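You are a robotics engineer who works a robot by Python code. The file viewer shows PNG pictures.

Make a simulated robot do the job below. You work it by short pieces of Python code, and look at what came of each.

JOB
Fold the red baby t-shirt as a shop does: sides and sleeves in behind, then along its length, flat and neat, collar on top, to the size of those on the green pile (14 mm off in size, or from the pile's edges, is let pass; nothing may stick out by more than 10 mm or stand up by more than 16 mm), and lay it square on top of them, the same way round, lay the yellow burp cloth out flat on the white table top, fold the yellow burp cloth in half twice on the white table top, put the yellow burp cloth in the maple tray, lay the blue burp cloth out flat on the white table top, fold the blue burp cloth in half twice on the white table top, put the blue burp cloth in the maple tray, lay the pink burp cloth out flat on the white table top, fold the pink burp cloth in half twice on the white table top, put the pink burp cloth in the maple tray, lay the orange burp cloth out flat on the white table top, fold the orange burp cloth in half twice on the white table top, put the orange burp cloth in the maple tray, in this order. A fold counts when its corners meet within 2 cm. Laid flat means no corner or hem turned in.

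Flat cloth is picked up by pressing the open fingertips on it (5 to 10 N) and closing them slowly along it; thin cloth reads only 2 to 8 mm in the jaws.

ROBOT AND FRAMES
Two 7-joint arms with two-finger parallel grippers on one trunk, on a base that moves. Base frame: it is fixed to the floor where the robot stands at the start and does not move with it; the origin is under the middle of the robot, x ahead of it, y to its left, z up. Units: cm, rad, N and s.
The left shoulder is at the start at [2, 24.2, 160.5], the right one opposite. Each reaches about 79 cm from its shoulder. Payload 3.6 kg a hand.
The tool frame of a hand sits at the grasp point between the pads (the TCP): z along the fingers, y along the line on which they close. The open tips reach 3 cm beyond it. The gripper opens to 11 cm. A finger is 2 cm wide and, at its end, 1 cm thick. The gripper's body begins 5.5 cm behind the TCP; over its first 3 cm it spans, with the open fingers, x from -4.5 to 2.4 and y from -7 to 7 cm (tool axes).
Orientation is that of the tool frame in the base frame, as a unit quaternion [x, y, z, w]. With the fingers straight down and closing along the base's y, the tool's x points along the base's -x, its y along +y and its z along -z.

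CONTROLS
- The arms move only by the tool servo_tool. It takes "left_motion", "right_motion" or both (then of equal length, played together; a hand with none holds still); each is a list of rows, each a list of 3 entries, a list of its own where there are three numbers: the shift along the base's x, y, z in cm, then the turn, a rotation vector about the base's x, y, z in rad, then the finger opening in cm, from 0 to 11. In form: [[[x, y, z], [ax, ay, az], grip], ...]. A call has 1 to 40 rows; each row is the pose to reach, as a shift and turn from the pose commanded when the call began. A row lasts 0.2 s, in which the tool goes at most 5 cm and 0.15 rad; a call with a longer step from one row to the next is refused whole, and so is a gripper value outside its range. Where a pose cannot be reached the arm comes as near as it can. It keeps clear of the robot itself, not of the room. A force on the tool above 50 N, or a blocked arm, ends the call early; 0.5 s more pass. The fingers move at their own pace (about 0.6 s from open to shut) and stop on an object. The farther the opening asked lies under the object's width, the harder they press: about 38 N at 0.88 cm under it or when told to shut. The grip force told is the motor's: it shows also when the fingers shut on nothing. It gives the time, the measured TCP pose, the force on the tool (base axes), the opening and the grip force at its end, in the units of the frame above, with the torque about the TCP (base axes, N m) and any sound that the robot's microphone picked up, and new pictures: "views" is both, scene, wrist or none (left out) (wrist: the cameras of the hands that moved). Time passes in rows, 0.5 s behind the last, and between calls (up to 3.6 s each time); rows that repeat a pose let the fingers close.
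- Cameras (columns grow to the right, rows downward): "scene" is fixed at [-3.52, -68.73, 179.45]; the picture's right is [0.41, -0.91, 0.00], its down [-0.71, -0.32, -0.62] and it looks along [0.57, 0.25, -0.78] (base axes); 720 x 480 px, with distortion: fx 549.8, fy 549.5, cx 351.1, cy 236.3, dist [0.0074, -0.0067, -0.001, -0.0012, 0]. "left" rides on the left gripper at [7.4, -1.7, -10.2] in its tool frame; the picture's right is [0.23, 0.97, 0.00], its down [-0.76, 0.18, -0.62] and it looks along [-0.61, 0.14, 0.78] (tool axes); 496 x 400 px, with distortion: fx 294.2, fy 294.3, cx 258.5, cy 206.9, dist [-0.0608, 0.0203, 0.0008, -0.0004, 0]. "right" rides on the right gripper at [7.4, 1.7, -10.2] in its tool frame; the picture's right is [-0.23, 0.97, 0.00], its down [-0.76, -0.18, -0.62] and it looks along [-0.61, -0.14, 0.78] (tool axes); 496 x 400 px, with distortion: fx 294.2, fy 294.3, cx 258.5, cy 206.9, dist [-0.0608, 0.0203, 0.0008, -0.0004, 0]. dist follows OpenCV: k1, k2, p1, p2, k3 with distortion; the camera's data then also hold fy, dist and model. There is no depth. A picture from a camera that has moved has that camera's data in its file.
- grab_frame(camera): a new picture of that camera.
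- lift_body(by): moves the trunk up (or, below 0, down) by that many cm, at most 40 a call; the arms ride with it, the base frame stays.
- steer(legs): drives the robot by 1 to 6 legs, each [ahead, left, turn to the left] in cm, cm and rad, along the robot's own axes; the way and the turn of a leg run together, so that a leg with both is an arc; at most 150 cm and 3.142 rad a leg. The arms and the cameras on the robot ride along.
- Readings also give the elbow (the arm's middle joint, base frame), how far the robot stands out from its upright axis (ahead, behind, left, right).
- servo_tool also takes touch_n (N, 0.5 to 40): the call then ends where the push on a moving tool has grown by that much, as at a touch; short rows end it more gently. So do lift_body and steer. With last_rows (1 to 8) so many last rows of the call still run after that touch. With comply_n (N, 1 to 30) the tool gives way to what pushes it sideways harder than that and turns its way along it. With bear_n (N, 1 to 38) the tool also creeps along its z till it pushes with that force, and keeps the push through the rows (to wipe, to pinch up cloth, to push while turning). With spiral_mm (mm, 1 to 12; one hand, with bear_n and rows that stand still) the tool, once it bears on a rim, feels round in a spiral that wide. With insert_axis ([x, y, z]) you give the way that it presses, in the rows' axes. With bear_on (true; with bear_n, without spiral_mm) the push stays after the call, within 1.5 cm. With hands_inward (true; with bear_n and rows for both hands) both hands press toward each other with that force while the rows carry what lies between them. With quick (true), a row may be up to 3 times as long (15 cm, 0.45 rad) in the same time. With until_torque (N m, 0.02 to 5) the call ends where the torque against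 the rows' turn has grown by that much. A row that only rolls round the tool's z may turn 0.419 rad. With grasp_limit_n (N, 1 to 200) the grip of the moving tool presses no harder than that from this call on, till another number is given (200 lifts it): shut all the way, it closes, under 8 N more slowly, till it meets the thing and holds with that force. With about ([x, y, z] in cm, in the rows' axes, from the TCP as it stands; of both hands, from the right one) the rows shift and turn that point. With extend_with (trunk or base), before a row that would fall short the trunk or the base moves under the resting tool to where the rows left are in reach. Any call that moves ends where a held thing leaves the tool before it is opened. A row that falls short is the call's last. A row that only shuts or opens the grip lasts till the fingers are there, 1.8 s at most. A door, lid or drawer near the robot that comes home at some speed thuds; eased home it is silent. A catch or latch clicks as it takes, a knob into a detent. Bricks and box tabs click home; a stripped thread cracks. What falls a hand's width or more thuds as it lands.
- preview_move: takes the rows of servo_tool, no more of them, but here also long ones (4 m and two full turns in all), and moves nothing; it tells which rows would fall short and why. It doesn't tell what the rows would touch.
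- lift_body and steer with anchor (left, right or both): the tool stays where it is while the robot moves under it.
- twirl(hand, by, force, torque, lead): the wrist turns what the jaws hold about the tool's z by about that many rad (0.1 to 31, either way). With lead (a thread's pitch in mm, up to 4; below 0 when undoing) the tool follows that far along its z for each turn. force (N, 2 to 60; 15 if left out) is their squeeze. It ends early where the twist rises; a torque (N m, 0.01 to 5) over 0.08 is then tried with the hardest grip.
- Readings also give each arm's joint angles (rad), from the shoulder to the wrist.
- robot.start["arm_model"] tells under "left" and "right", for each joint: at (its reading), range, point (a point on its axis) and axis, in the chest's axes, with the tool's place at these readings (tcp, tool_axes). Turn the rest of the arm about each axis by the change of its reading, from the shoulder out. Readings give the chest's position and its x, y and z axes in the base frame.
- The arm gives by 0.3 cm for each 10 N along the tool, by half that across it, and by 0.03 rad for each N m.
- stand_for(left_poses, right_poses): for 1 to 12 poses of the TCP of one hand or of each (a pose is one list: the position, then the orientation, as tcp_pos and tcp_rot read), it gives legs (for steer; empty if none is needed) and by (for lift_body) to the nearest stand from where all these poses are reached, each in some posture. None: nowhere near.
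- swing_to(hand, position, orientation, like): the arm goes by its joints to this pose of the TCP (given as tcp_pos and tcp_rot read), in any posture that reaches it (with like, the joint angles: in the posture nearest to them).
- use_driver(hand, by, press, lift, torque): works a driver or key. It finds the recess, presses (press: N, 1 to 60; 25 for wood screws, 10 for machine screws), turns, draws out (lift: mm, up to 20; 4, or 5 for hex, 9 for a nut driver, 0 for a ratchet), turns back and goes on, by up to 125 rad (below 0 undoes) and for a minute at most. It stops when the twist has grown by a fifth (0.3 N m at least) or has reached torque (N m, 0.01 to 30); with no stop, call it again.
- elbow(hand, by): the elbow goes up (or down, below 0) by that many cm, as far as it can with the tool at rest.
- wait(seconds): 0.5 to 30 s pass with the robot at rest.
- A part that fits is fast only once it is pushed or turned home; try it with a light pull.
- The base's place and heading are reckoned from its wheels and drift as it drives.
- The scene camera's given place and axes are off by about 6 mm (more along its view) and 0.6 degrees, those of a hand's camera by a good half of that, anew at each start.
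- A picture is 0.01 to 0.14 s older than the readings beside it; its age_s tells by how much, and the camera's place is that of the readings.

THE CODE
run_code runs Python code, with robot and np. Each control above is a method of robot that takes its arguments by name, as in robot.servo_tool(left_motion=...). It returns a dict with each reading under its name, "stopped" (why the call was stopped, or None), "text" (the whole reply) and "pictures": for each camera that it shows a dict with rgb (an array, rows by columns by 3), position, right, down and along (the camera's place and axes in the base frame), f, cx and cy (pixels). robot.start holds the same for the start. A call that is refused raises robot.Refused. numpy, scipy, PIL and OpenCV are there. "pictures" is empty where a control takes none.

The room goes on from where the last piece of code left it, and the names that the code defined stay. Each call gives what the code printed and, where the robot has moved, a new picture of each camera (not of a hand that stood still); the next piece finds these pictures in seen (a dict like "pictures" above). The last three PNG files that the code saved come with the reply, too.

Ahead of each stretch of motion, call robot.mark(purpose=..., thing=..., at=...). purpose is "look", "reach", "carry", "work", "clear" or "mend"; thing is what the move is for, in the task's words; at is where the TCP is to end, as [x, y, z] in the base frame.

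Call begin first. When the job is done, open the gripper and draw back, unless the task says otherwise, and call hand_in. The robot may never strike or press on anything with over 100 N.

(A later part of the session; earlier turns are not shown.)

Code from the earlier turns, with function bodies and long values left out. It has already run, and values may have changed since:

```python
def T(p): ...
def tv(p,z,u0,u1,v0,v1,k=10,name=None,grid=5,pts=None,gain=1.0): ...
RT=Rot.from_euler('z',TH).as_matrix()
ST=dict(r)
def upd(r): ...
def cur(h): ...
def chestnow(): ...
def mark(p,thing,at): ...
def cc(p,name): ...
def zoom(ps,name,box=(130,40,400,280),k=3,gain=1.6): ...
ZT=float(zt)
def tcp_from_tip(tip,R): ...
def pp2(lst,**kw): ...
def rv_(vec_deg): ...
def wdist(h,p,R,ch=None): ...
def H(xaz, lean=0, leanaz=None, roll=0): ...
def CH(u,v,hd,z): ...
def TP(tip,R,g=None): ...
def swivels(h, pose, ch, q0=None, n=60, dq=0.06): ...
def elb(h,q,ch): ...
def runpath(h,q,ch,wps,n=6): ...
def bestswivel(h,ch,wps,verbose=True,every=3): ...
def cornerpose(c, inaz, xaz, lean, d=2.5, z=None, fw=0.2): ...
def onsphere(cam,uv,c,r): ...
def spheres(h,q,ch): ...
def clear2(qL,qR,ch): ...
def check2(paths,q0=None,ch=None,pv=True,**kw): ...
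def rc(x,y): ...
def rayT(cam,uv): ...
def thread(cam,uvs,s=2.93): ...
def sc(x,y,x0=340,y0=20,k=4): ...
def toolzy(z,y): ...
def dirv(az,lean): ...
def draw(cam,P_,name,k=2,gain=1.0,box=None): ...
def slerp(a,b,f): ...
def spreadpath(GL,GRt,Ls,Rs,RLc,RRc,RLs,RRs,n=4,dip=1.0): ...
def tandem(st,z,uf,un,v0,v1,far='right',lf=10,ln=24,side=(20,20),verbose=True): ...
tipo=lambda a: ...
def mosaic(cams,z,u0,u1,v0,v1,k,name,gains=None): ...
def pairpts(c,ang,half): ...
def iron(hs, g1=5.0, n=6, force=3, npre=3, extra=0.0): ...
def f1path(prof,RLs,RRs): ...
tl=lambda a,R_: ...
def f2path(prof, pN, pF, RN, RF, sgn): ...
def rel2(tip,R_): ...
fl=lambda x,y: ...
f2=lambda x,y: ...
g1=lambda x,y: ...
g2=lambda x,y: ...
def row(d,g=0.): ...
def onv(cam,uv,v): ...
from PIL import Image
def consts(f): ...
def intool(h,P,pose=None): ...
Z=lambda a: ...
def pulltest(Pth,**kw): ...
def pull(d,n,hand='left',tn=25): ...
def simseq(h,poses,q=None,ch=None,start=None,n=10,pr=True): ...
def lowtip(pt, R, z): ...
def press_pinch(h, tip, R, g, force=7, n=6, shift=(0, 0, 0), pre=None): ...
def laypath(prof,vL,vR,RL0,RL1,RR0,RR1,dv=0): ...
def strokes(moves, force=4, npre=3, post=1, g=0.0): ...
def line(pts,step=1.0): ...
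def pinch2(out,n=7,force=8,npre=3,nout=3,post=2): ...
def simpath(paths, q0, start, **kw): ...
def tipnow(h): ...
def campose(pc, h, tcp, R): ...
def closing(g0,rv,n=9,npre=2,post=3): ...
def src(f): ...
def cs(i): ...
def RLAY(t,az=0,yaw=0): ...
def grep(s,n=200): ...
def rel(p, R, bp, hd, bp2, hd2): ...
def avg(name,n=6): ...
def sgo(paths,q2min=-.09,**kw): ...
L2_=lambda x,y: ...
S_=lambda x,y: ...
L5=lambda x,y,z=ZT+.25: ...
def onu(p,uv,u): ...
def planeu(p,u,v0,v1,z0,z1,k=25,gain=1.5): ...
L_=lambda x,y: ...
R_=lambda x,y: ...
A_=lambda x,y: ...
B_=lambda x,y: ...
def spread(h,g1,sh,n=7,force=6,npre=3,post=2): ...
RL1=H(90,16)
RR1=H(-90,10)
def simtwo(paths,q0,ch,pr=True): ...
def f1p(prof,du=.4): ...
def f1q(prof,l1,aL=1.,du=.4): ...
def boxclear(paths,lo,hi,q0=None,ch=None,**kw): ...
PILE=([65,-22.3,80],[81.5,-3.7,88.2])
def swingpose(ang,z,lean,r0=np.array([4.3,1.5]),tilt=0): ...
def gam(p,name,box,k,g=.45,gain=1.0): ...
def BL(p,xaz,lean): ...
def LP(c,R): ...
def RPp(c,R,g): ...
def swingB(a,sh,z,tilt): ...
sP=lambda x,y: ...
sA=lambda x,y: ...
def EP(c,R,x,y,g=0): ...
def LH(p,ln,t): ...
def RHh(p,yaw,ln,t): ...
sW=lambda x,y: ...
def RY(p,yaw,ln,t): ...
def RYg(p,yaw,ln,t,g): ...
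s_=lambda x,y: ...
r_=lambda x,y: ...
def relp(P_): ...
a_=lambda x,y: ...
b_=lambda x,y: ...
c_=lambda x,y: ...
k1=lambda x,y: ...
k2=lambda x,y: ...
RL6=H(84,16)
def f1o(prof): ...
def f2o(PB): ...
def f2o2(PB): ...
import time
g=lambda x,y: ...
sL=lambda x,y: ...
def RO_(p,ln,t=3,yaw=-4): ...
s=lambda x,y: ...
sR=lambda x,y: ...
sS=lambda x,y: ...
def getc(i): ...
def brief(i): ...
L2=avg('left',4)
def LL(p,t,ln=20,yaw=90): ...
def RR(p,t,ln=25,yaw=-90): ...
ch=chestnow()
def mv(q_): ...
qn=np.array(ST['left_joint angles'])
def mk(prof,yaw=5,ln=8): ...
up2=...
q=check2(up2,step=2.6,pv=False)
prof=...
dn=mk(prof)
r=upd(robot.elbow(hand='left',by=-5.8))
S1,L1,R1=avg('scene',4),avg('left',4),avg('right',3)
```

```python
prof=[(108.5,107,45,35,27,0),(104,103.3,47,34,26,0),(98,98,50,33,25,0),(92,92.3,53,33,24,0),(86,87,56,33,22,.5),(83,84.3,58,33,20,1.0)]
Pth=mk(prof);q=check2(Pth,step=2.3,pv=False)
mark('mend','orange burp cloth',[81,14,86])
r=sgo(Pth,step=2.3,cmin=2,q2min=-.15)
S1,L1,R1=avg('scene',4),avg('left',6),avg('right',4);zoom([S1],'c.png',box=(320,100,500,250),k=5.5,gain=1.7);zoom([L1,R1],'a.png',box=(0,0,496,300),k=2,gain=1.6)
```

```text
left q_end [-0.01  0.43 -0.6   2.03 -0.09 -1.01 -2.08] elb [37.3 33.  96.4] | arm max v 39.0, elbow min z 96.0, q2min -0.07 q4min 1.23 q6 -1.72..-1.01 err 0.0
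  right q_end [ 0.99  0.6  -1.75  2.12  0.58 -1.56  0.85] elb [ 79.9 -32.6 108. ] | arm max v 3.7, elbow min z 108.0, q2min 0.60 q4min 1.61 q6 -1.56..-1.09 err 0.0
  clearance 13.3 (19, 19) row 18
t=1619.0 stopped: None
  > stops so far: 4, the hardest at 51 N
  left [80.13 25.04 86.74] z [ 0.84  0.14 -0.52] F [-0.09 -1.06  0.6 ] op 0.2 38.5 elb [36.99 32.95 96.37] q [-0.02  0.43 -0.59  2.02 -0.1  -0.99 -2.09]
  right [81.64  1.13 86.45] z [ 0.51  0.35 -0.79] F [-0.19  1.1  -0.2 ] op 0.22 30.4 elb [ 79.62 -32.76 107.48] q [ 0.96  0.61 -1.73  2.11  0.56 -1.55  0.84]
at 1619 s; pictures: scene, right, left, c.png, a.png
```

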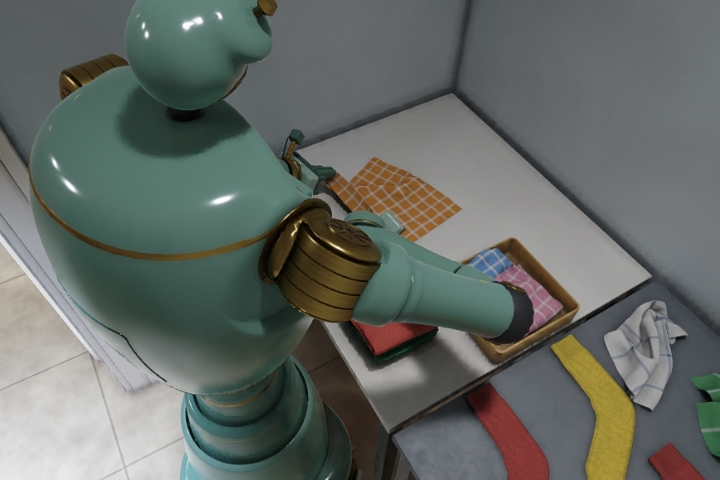

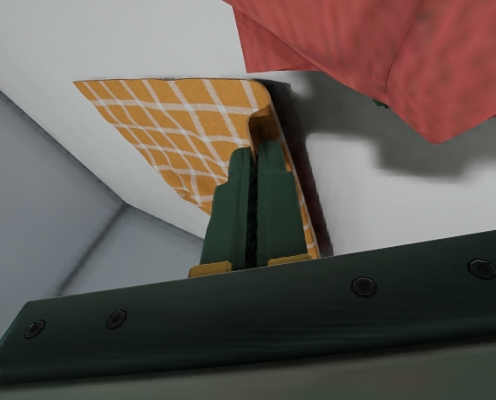

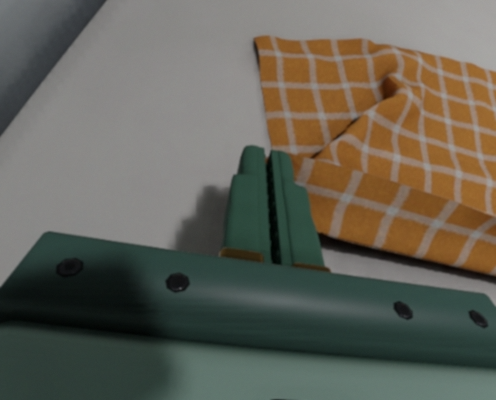

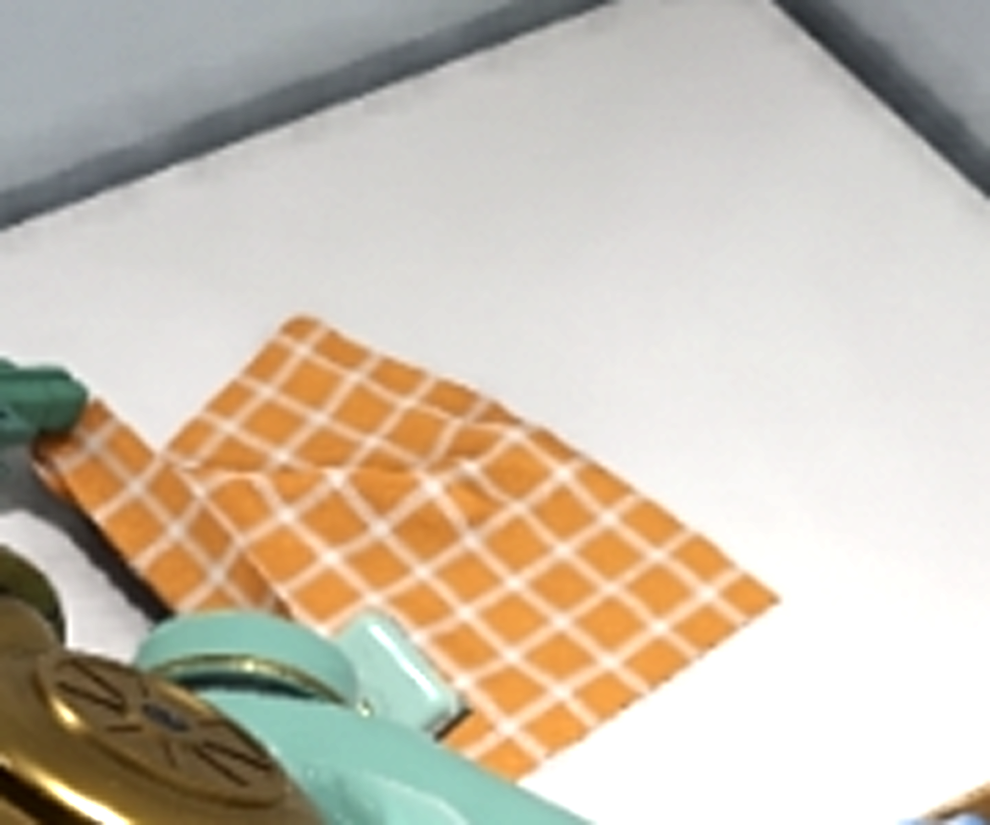

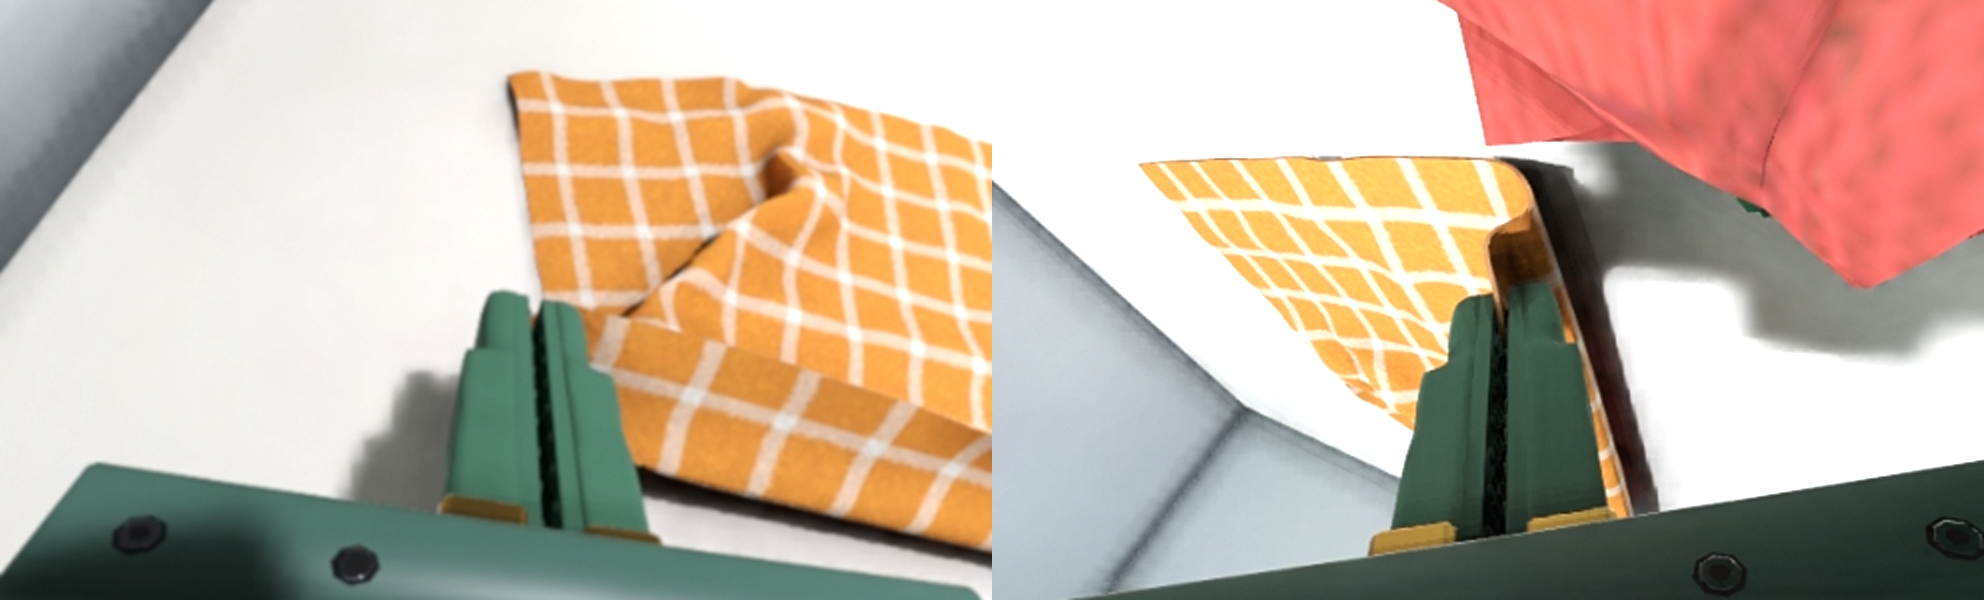

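```python
Pth={'left':[LL([79.5,26.3,84],60,8,5),LL([77.5,26.8,83.2],62,8,5)],'right':[RR([80.5,3.0,82.3],33,15),RR([78.6,3.4,81.1],33,11)]}
q=check2(Pth,step=1.5,pv=False);print(boxclear(Pth,*PILE,step=1.5))
Pth2={'left':[LL([77.3,26.8,83.2],62,8,5)[:2]+(2,),LL([75.2,26.8,84],60,8,5)[:2]+(2.4,),LL([75.5,26.5,88],50,8,10)[:2]+(3,)],
      'right':[RR([78.5,3.4,81.3],33,11)[:2]+(1.6,),RR([76.3,3.4,81.9],30,9)[:2]+(2,),RR([76,3.4,86],24,9)[:2]+(3,)]}
simtwo(Pth2,q,chestnow());print([boxclear({'right':[p]},*PILE) for p in Pth2['right']])
```

```text
left q_end [-0.22  0.49 -0.53  2.05 -0.37 -0.76 -1.98] elb [31.3 33.2 97.9] | arm max v 39.4, elbow min z 96.4, q2min 0.43 q4min 2.03 q6 -0.97..-0.76 err 0.0
  right q_end [ 0.82  0.41 -1.71  2.02  0.68 -1.91  1.  ] elb [ 76.9 -27.7 103. ] | arm max v 6.2, elbow min z 103.0, q2min 0.41 q4min 2.02 q6 -1.91..-1.59 err 0.0
  clearance 11.6 (19, 19) row 5
{'left': (20.2, 0, 19), 'right': (-0.4, 5, 24)}
   l [74.7 26.4 84.6] q [-0.23  0.49 -0.52  2.05 -0.38 -0.76 -1.98] elb [31. 33. 98.] maxv 39.2 marg 0.46 q4min 2.05 err 0.0
   l [72.6 26.4 85.5] q [-0.29  0.54 -0.51  2.13 -0.32 -0.82 -1.99] elb [30. 34. 99.] maxv 39.9 marg 0.38 q4min 2.06 err 0.0
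   l [73.2 26.1 89.9] q [-0.18  0.52 -0.49  2.32  0.14 -1.27 -2.06] elb [32. 34. 98.] maxv 40.6 marg 0.19 q4min 2.16 err 0.0
   r [76.9  2.8 83.8] q [ 0.82  0.41 -1.71  2.03  0.69 -1.92  1.  ] elb [ 77. -28. 103.] maxv 6.2 marg 0.49 q4min 2.02 err 0.0
   r [74.8  2.9 84.5] q [ 0.78  0.38 -1.67  2.06  0.79 -2.05  1.04] elb [ 76. -27. 102.] maxv 6.5 marg 0.45 q4min 2.03 err 0.0
   r [74.8  2.9 88.7] q [ 0.81  0.39 -1.54  2.17  1.05 -2.17  1.06] elb [ 77. -27. 103.] maxv 6.5 marg 0.34 q4min 2.07 err 0.0
   clear [np.float64(11.6), np.float64(11.3), np.float64(10.8)]
[{'right': (-0.2, 3, 24)}, {'right': (0.3, 0, 20)}, {'right': (0.7, 0, 20)}]
at 1619 s; pictures: none, as the robot has not moved
```

```python
G=lambda P,g:P[:2]+(g,)
Pth={'left':[LL([80,26.7,84.2],59,9,5),LL([78,27.8,83.2],60,10,5)],'right':[RR([81,3.5,82.6],32,11),RR([79.3,4.5,81.1],31,3)]}
q=check2(Pth,step=1.5,pv=False);b_=boxclear(Pth,*PILE,step=1.5);print(b_)
assert b_['right'][0]>1
r=sgo(Pth,step=1.5,cmin=2,quiet=True);print(T(r['left_force']).round(1),T(r['right_force']).round(1))
L2,R2=avg('left',3),avg('right',2)
Pth2={'left':[G(LL([77.8,27.8,83.2],60,10,5),2),G(LL([75.8,27.8,84],57,10,5),2.4),G(LL([76.5,27.5,88],48,12,12),3)],
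      'right':[G(RR([79.2,4.5,81.35],31,3),1.6),G(RR([77,4.5,81.9],28,2),2),G(RR([77,4.5,86],22,2),3)]}
check2(Pth2,step=[.8,1.2,2],pv=False);b_=boxclear(Pth2,*PILE,step=1.5);print(b_);assert b_['right'][0]>1
r=sgo(Pth2,step=[.8,1.2,2],cmin=2,quiet=True)
S1,L1,R1=avg('scene',4),avg('left',6),avg('right',4);zoom([L2,L1],'a.png',box=(120,0,496,300),k=2.5,gain=1.6)
mosaic([cc(S1,'scene'),cc(L1,'left'),cc(R1,'right')],80.3,72,108,-2,34,18,'m.png',gains=[1.4,1.6,1.3]);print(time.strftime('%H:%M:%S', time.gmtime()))
```

```text
left q_end [-0.19  0.49 -0.52  2.05 -0.3  -0.84 -2.  ] elb [32.1 33.4 97.7] | arm max v 39.4, elbow min z 96.4, q2min 0.43 q4min 2.03 q6 -0.98..-0.84 err 0.0
  right q_end [ 0.83  0.29 -1.65  1.91  0.9  -2.1   1.05] elb [ 76.8 -24.1 102.6] | arm max v 8.7, elbow min z 102.6, q2min 0.29 q4min 1.91 q6 -2.10..-1.61 err 0.0
  clearance 9.7 (19, 19) row 5
{'left': (20.2, 0, 19), 'right': (0.3, 0, 20)}
Traceback (most recent call last):
  File "code791", line 4, in <module>
    assert b_['right'][0]>1
           ^^^^^^^^^^^^^^^^
AssertionError
at 1619 s; pictures: none, as the robot has not moved
```

```python
def bcl(P): 
    return [boxclear({'right':[p]},*PILE,step=50,astep=3)['right'] for p in P]
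try: print(bcl(Pth['right']))
except Exception as e: print(e)
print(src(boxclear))
```

```text
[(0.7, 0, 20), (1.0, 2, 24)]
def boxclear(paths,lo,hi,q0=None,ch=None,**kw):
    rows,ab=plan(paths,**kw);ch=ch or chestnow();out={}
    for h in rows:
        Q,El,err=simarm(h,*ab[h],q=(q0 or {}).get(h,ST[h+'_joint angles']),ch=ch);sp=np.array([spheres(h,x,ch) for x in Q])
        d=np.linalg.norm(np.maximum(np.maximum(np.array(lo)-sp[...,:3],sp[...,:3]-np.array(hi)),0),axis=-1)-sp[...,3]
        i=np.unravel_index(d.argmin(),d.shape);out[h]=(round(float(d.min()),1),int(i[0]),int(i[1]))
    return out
at 1619 s; pictures: none, as the robot has not moved
```

```python
Pth={'left':[LL([80,26.7,84.2],59,9,5),LL([78.3,27.9,83.2],60,10,5)],'right':[RR([81.3,3.6,82.7],31,9),RR([79.8,4.6,81.1],28,0)]}
Pth2={'left':[G(LL([78.1,27.9,83.2],60,10,5),2),G(LL([76.1,27.9,84],57,10,5),2.4),G(LL([77,27.5,88],48,12,12),3)],
      'right':[G(RR([79.7,4.6,81.35],28,0),1.6),G(RR([77.6,4.6,81.9],25,0),2),G(RR([77.6,4.6,86],20,0),3)]}
print(bcl(Pth['right']+Pth2['right']))
r=sgo(Pth,step=1.5,cmin=2,quiet=True);print(T(r['left_force']).round(1),T(r['right_force']).round(1))
L2,R2=avg('left',3),avg('right',2)
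check2(Pth2,step=[.8,1.2,2],pv=False);b_=boxclear(Pth2,*PILE,step=1.5);print(b_);assert b_['right'][0]>.6
r=sgo(Pth2,step=[.8,1.2,2],cmin=2,quiet=True)
S1,L1,R1=avg('scene',4),avg('left',6),avg('right',4);zoom([L2,L1],'a.png',box=(120,0,496,300),k=2.5,gain=1.6)
mosaic([cc(S1,'scene'),cc(L1,'left'),cc(R1,'right')],80.3,72,108,-2,34,18,'m.png',gains=[1.4,1.6,1.3])
```

```text
[(0.9, 0, 20), (1.4, 0, 24), (1.5, 0, 24), (1.7, 0, 20), (2.5, 0, 20)]
[ 0.7 -2.5 -0.7] [0.2 3.6 0.5]
  left q_end [-0.13  0.42 -0.47  2.28  0.16 -1.38 -2.06] elb [34.2 32.1 96.6] | arm max v 40.3, elbow min z 96.6, q2min 0.42 q4min 2.04 q6 -1.38..-0.84 err 0.0
  right q_end [ 0.9   0.28 -1.51  2.    1.35 -2.32  1.16] elb [ 78.5 -23.  104.4] | arm max v 9.5, elbow min z 102.9, q2min 0.26 q4min 1.86 q6 -2.32..-2.12 err 0.0
  clearance 8.2 (19, 19) row 7
{'left': (21.8, 6, 19), 'right': (1.9, 0, 24)}
at 1623 s; pictures: scene, right, left, a.png, m.png
```

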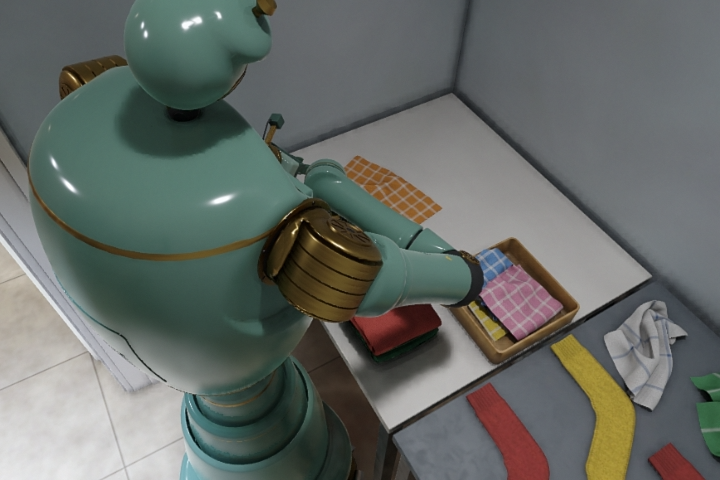

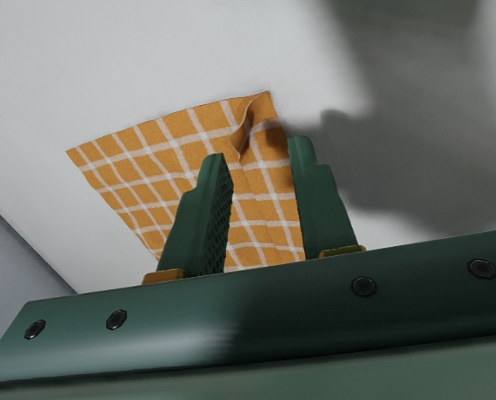

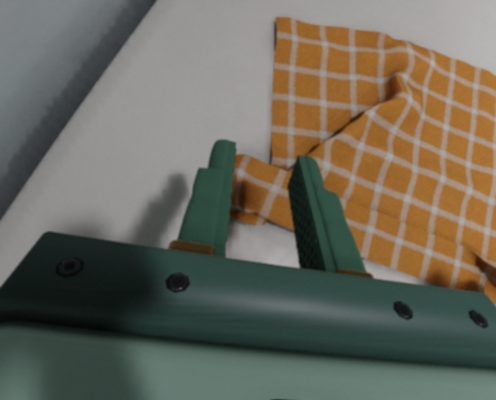

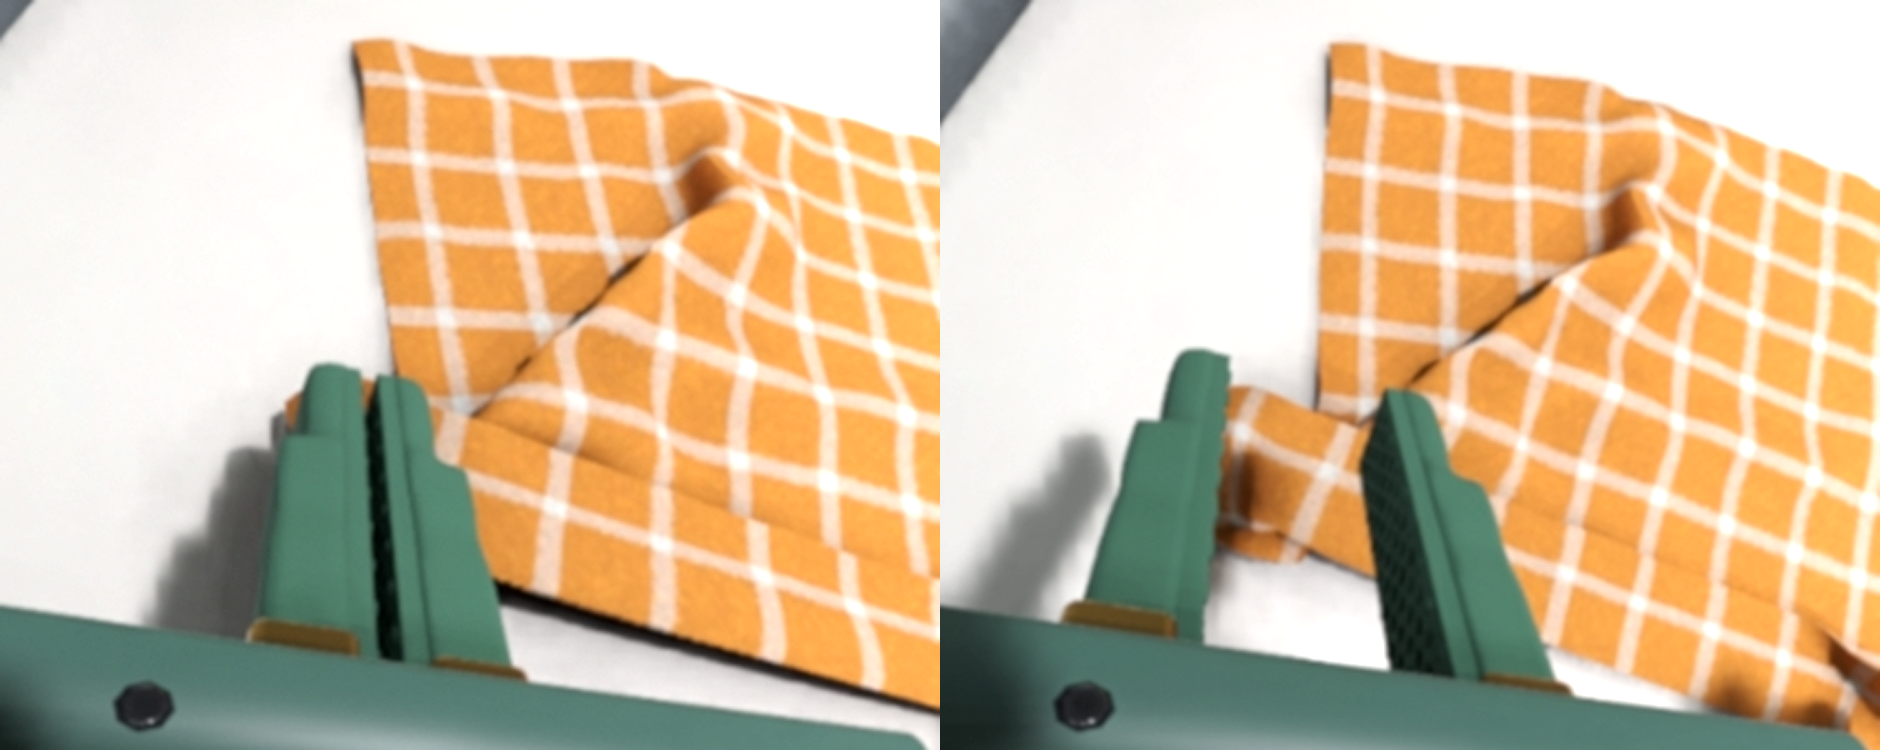

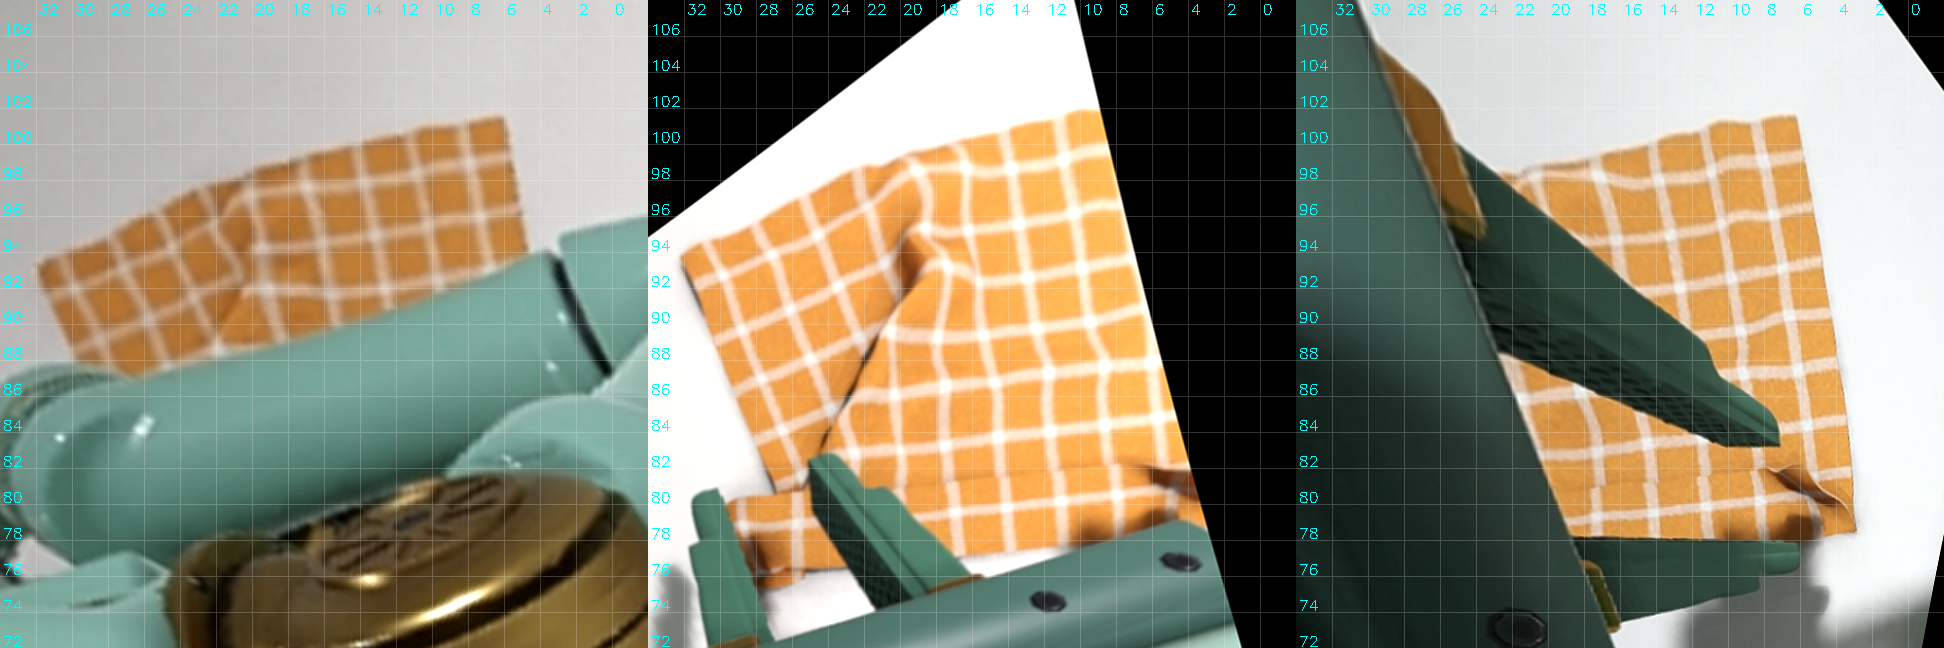

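```python
RPin=H(-90,-24);pinT=np.array([78.8,20.3,81.2])
RDr=tl(24,H(10,12,90));dT=np.array([92.3,30.0,80.75])
Pth={'left':[TP([84,28.5,87],tl(36,H(10,12,90)),1),TP(dT+[-1,0,2.6],RDr,0),TP(dT+[0,0,.25],RDr,0)],
     'right':[TP([78,11,86],tl(12,H(-90,-12)),1.5),TP(pinT+[0,-1,3],tl(4,RPin),0),TP(pinT,tl(4,RPin),0)]}
q=check2(Pth,step=[3,3,1.3],astep=.15,pv=False)
o=simtwo({'left':[TP(dT+[7,-1,0],RDr)],'right':[Pth['right'][-1]]},q,chestnow())
```

```text
left q_end [ 0.51  0.13 -0.48  1.43  0.52 -1.65 -2.27] elb [54.9 29.2 98.2] | arm max v 37.8, elbow min z 95.4, q2min 0.13 q4min 1.43 q6 -1.76..-1.44 err 0.0
  right q_end [ 0.81  0.08 -1.33  1.48  1.05 -1.4   0.4 ] elb [ 75.5 -17.5 102.5] | arm max v 21.9, elbow min z 102.5, q2min 0.08 q4min 1.48 q6 -2.27..-1.40 err 0.0
  clearance 2.0 (19, 13) row 9
   l [98.1 28.4 83.4] q [ 0.76  0.02 -0.54  1.01  0.47 -1.44 -2.32] elb [ 62.  28. 103.] maxv 35.1 marg 0.42 q4min 1.01 err 0.0
   r [78.6 19.1 83.9] q [ 0.81  0.08 -1.33  1.48  1.05 -1.4   0.4 ] elb [ 76. -18. 103.] maxv 21.9 marg 0.48 q4min 1.48 err 0.0
   clear [np.float64(3.9)]
at 1623 s; pictures: none, as the robot has not moved
```

```python
mark('mend','orange burp cloth',[98,28.4,83.4])
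r=sgo(Pth,step=[3,3,1.3],astep=.15,cmin=1,quiet=True)
r=upd(robot.servo_tool(right_motion=[row([0,0,-.2*(i+1)],0) for i in range(5)],touch_n=3,views='none'));print(T(r['right_force']).round(1),tipnow('right'))
r=strokes({'left':line([[7.0,-1.0,0]],.55)},force=4.5)
t0=tipnow('left');t1=tipnow('right')
RLv=H(50,16,60)
Pth={'left':[TP(t0+[0,0,1.5],RDr,0),TP([93,27.5,86],slerp(RDr,RL6,.5),2),TP([87.5,26.5,87],RL6,3.4)],
     'right':[TP(t1+[0,-.3,1.5],cur('right')[1],0),TP([82.5,12,86],H(-92,-8),2),TP([87,5,87],H(-96,6),3.4)]}
check2(Pth,step=[1.2,3,3],astep=.15,pv=False)
r=sgo(Pth,step=[1.2,3,3],astep=.15,cmin=1)
S1,L1,R1=avg('scene',6),avg('left',6),avg('right',4);zoom([L1,R1],'a.png',box=(0,0,496,300),k=2,gain=1.6)
mosaic([cc(S1,'scene'),cc(L1,'left'),cc(R1,'right')],80.3,72,108,-2,34,18,'m.png',gains=[1.4,1.6,1.3]);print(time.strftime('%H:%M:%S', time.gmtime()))
```

```text
[0.2 1.4 1.8] [78.98 20.3  80.64]
t=1630.9 stopped: None
  > stops so far: 4, the hardest at 51 N
  left [98.22 28.39 83.39] z [ 0.4   0.21 -0.89] F [ 0.18 -0.24 -0.3 ] op 0.0 29.7 elb [ 61.79  27.71 102.64] q [ 0.76  0.02 -0.55  1.    0.47 -1.43 -2.31]
  right [78.79 19.06 83.37] z [ 0.07  0.41 -0.91] F [-0.92  0.07  1.7 ] op 0.0 29.7 elb [ 75.34 -17.64 102.59] q [ 0.81  0.08 -1.34  1.47  1.03 -1.37  0.39]
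  left q_end [ 0.54 -0.39 -0.02  1.45  0.2  -2.29 -1.15] elb [ 59.3  15.2 100.9] | arm max v 34.2, elbow min z 100.2, q2min -0.39 q4min 1.02 q6 -2.29..-1.45 err 0.0
  right q_end [ 1.1   0.26 -1.35  1.52  1.75 -2.1   0.74] elb [ 82.3 -21.2 109.7] | arm max v 21.9, elbow min z 102.6, q2min 0.09 q4min 1.48 q6 -2.10..-1.39 err 0.0
  clearance 2.5 (9, 12) row 5
Traceback (most recent call last):
  File "code795", line 10, in <module>
    r=sgo(Pth,step=[1.2,3,3],astep=.15,cmin=1)
  File "code463", line 7, in sgo
    if Q[:,1].min()<min(q2min,q[1]-.01): raise RuntimeError('not moved: left q2 %.2f'%Q[:,1].min())
                                         ^^^^^^^^^^^^^^^^^^^^^^^^^^^^^^^^^^^^^^^^^^^^^^^^^^^^^^^^^^
RuntimeError: not moved: left q2 -0.39
at 1631 s; pictures: scene, right, left
```

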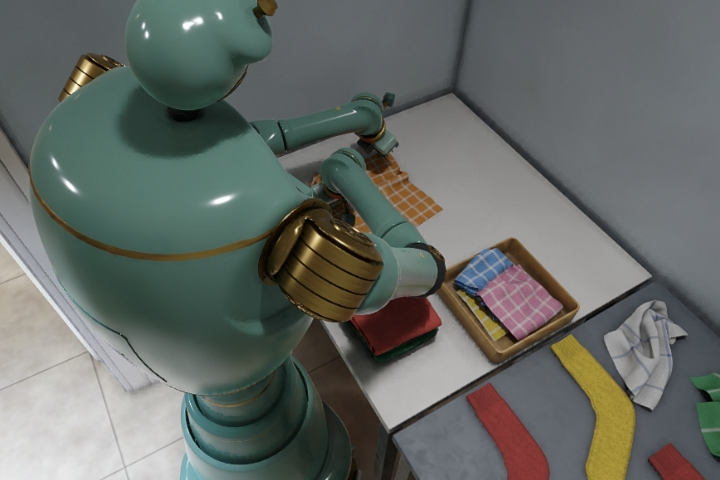

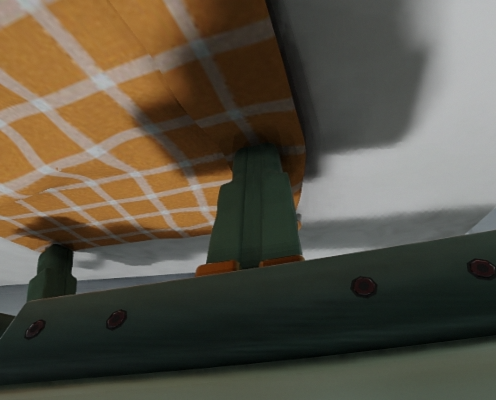

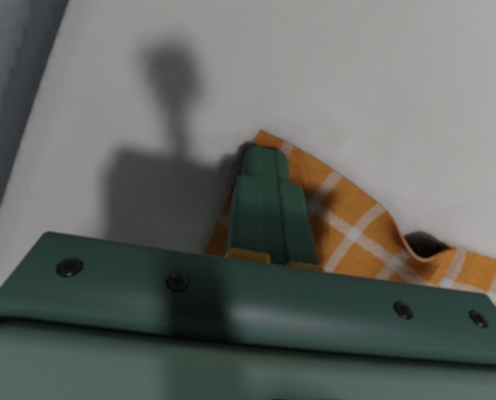

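```python
r=upd(robot.elbow(hand='left',by=2.2));print(T(r['left_elbow']).round(1),r['left_joint angles'],r['stopped'])
check2(Pth,step=[1.2,3,3],astep=.15,pv=False)
mark('mend','orange burp cloth',[87.5,26,90])
r=sgo(Pth,step=[1.2,3,3],astep=.15,cmin=1,q2min=-.15)
S1,L1,R1=avg('scene',6),avg('left',6),avg('right',4);zoom([L1,R1],'a.png',box=(0,0,496,300),k=2,gain=1.6)
mosaic([cc(S1,'scene'),cc(L1,'left'),cc(R1,'right')],80.3,72,108,-2,34,18,'m.png',gains=[1.4,1.6,1.3]);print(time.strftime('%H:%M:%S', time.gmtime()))
```

```text
[ 62.7  31.3 104.6] [0.864, 0.143, -0.864, 1.002, 0.684, -1.393, -2.142] None
  left q_end [ 0.58 -0.17 -0.28  1.45  0.66 -2.49 -0.78] elb [59.1 21.3 99.8] | arm max v 37.5, elbow min z 99.8, q2min -0.17 q4min 1.02 q6 -2.49..-1.41 err 0.0
  right q_end [ 1.1   0.26 -1.35  1.51  1.75 -2.1   0.73] elb [ 82.2 -21.2 109.7] | arm max v 21.9, elbow min z 102.6, q2min 0.09 q4min 1.48 q6 -2.10..-1.39 err 0.0
  clearance 3.0 (11, 11) row 8
Traceback (most recent call last):
  File "code796", line 4, in <module>
    r=sgo(Pth,step=[1.2,3,3],astep=.15,cmin=1,q2min=-.15)
  File "code463", line 7, in sgo
    if Q[:,1].min()<min(q2min,q[1]-.01): raise RuntimeError('not moved: left q2 %.2f'%Q[:,1].min())
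                                         ^^^^^^^^^^^^^^^^^^^^^^^^^^^^^^^^^^^^^^^^^^^^^^^^^^^^^^^^^^
RuntimeError: not moved: left q2 -0.17
at 1632 s; pictures: scene
```

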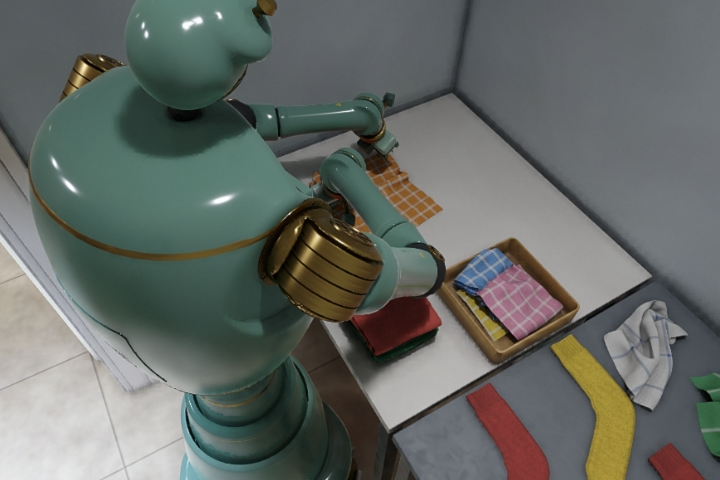

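```python
RLv=H(84,7)
Pth['left']=[TP(t0+[0,0,1.5],RDr,0),TP([93,27.5,86],slerp(RDr,RLv,.5),2),TP([87,27,87],RLv,3.4)]
check2(Pth,step=[1.2,3,3],astep=.15,pv=False)
r=sgo(Pth,step=[1.2,3,3],astep=.15,cmin=1,q2min=-.2)
S1,L1,R1=avg('scene',6),avg('left',6),avg('right',4);zoom([L1,R1],'a.png',box=(0,0,496,300),k=2,gain=1.6)
mosaic([cc(S1,'scene'),cc(L1,'left'),cc(R1,'right')],80.3,72,108,-2,34,18,'m.png',gains=[1.4,1.6,1.3])
```

```text
left q_end [ 0.59 -0.15 -0.19  1.47  0.87 -2.57 -0.76] elb [59.3 22.4 99.9] | arm max v 37.5, elbow min z 99.9, q2min -0.15 q4min 1.02 q6 -2.57..-1.41 err 0.0
  right q_end [ 1.1   0.26 -1.35  1.51  1.75 -2.1   0.73] elb [ 82.2 -21.2 109.7] | arm max v 21.9, elbow min z 102.6, q2min 0.09 q4min 1.48 q6 -2.10..-1.39 err 0.0
  clearance 4.6 (19, 13) row 5
t=1634.7 stopped: None
  > stops so far: 4, the hardest at 51 N
  left [87.1  26.88 89.83] z [ 0.02  0.12 -0.99] F [-0.66 -0.12 -0.6 ] op 3.37 0.2 elb [ 59.28  21.91 100.01] q [ 0.59 -0.15 -0.18  1.47  0.85 -2.56 -0.78]
  right [87.05  5.47 89.85] z [-0.01 -0.1  -0.99] F [-0.4  0.2 -0.3] op 3.35 0.0 elb [ 82.4  -21.35 109.74] q [ 1.11  0.26 -1.36  1.5   1.75 -2.08  0.72]
at 1635 s; pictures: scene, right, left, a.png, m.png
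```

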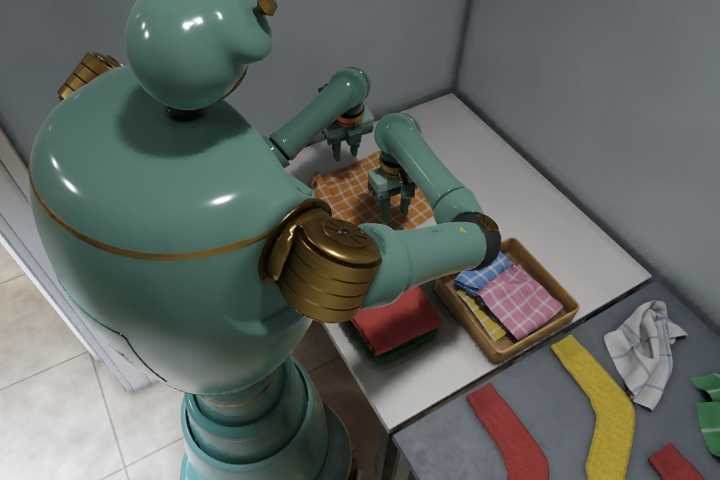

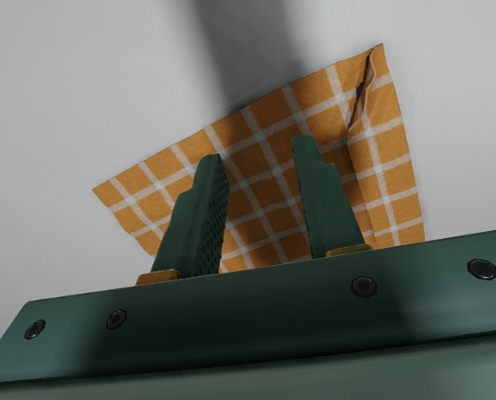

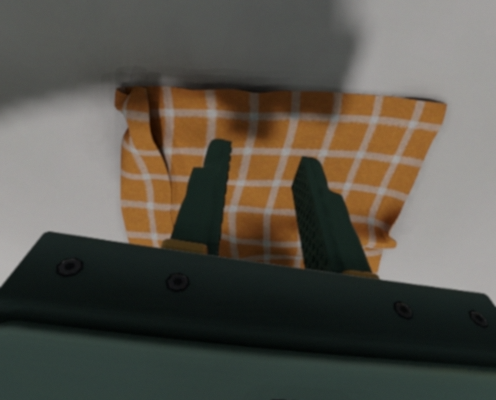

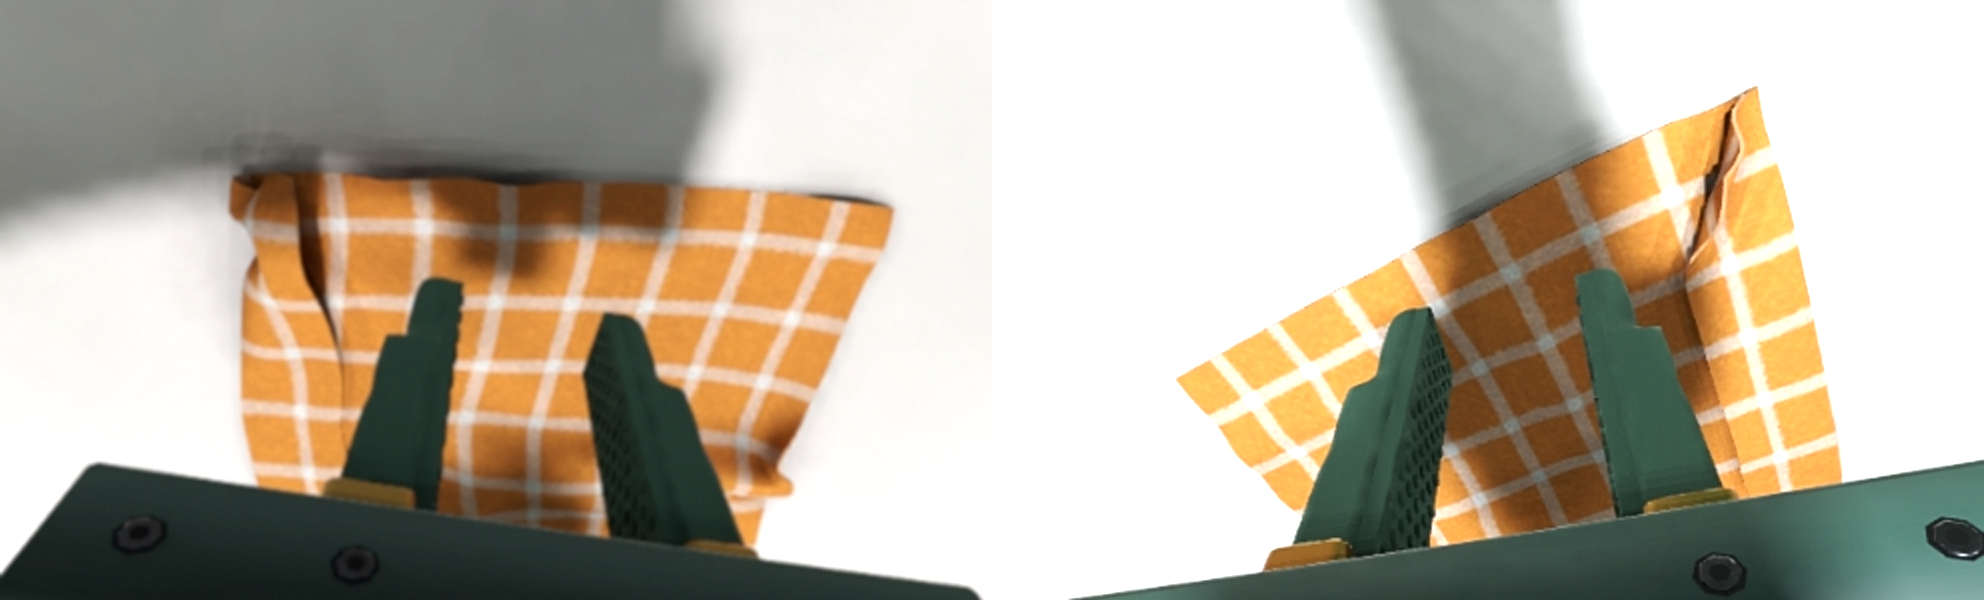

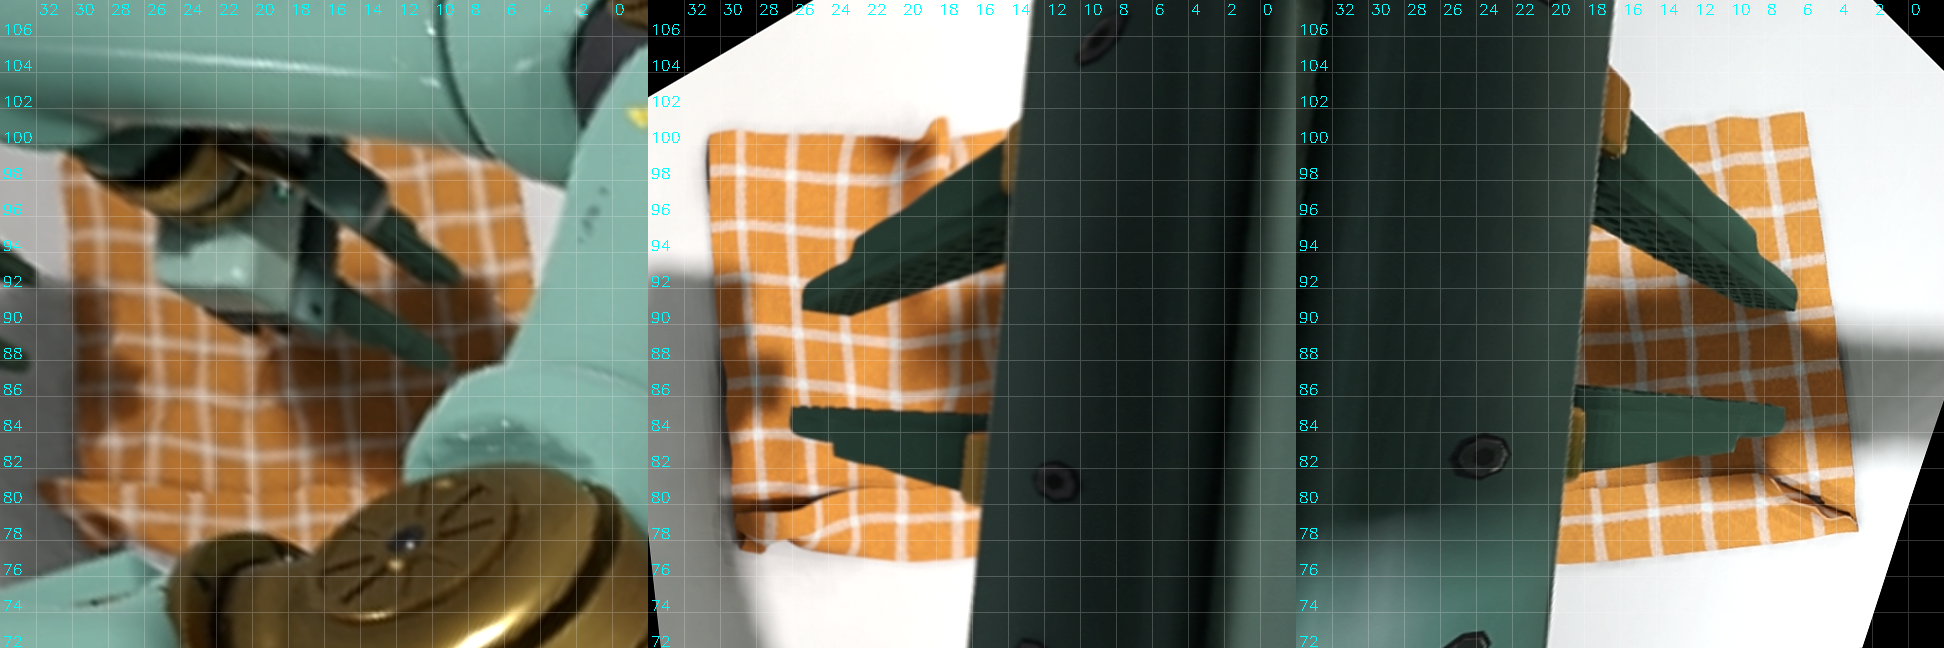

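```python
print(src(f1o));print(RT.T@RL1.as_matrix(),RT.T@RR1.as_matrix())
RL6=H(92,14);RR6=H(-83,10)
pL=np.array([87.15,28.55,ZT+.44]);pR=np.array([87.9,5.25,ZT+.32])
Pth={'left':[TP(pL+[0,-.2,2.2],RL6,3.4)],'right':[TP(pR+[0,.2,2.2],RR6,3.4)]}
check2({h:Pth[h]+[TP({'left':pL,'right':pR}[h],Pth[h][0][1],3.4)] for h in Pth},pv=False)
Image.fromarray(np.hstack([tv(cc(L1,'left'),80.2,76,103,24,33,40,None,grid=1,gain=2),tv(cc(R1,'right'),80.2,76,103,1,10,40,None,grid=1,gain=1.6)])).save('m.png')
```

```text
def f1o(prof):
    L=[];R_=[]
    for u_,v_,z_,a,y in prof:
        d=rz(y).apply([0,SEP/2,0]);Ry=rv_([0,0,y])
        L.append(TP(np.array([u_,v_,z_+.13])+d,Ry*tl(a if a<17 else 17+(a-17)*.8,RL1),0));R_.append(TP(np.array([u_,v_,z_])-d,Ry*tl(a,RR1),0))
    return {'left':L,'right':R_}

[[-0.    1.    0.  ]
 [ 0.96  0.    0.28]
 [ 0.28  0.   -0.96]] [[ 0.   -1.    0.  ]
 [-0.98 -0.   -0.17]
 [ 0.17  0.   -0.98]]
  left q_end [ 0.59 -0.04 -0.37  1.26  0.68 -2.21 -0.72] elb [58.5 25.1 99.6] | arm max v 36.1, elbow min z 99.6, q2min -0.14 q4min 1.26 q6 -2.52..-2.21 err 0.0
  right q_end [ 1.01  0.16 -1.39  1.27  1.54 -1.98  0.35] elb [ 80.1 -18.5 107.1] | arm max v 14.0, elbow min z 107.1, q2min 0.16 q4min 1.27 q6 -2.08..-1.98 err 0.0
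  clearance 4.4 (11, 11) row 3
at 1635 s; pictures: m.png
```

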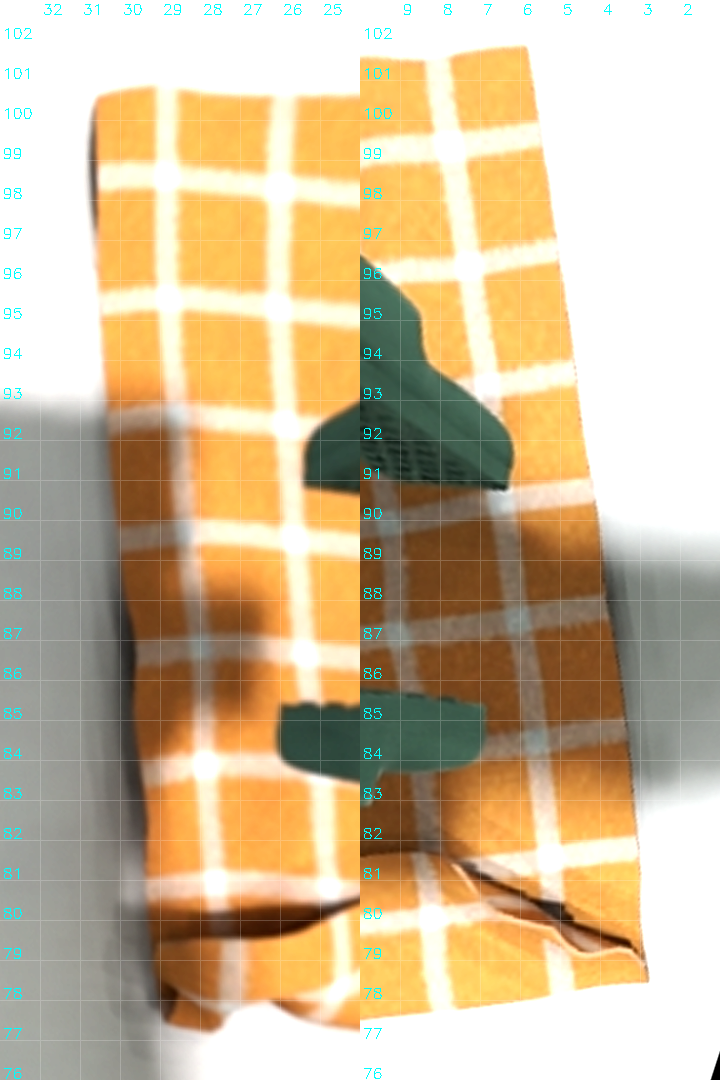

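```python
pL=np.array([87.45,28.35,ZT+.44]);pR=np.array([88.35,5.4,ZT+.32])
mark('mend','orange burp cloth',tcp_from_tip(pR,RR6))
r=sgo({'left':[TP(pL+[0,-.2,2.2],RL6,3.4),TP(pL+[0,0,.15],RL6,3.4)],'right':[TP(pR+[0,.2,2.2],RR6,3.4),TP(pR+[0,0,.15],RR6,3.4)]},step=[2.6,1.2],quiet=True,q2min=-.2)
P0=[avg('left',6),avg('right',4)];print(tipnow('left'),tipnow('right'))
zoom(P0,'a.png',box=(130,50,400,280),k=3.5,gain=1.9)
Image.fromarray(np.hstack([tv(cc(P0[0],'left'),80.15,82,93,24,33,60,None,grid=1,gain=2.2),tv(cc(P0[1],'right'),80.15,82,93,1,10,60,None,grid=1,gain=1.8)])).save('m.png')
```

```text
[87.3  28.24 80.77] [88.47  5.36 80.52]
at 1636 s; pictures: scene, right, left, a.png, m.png
```

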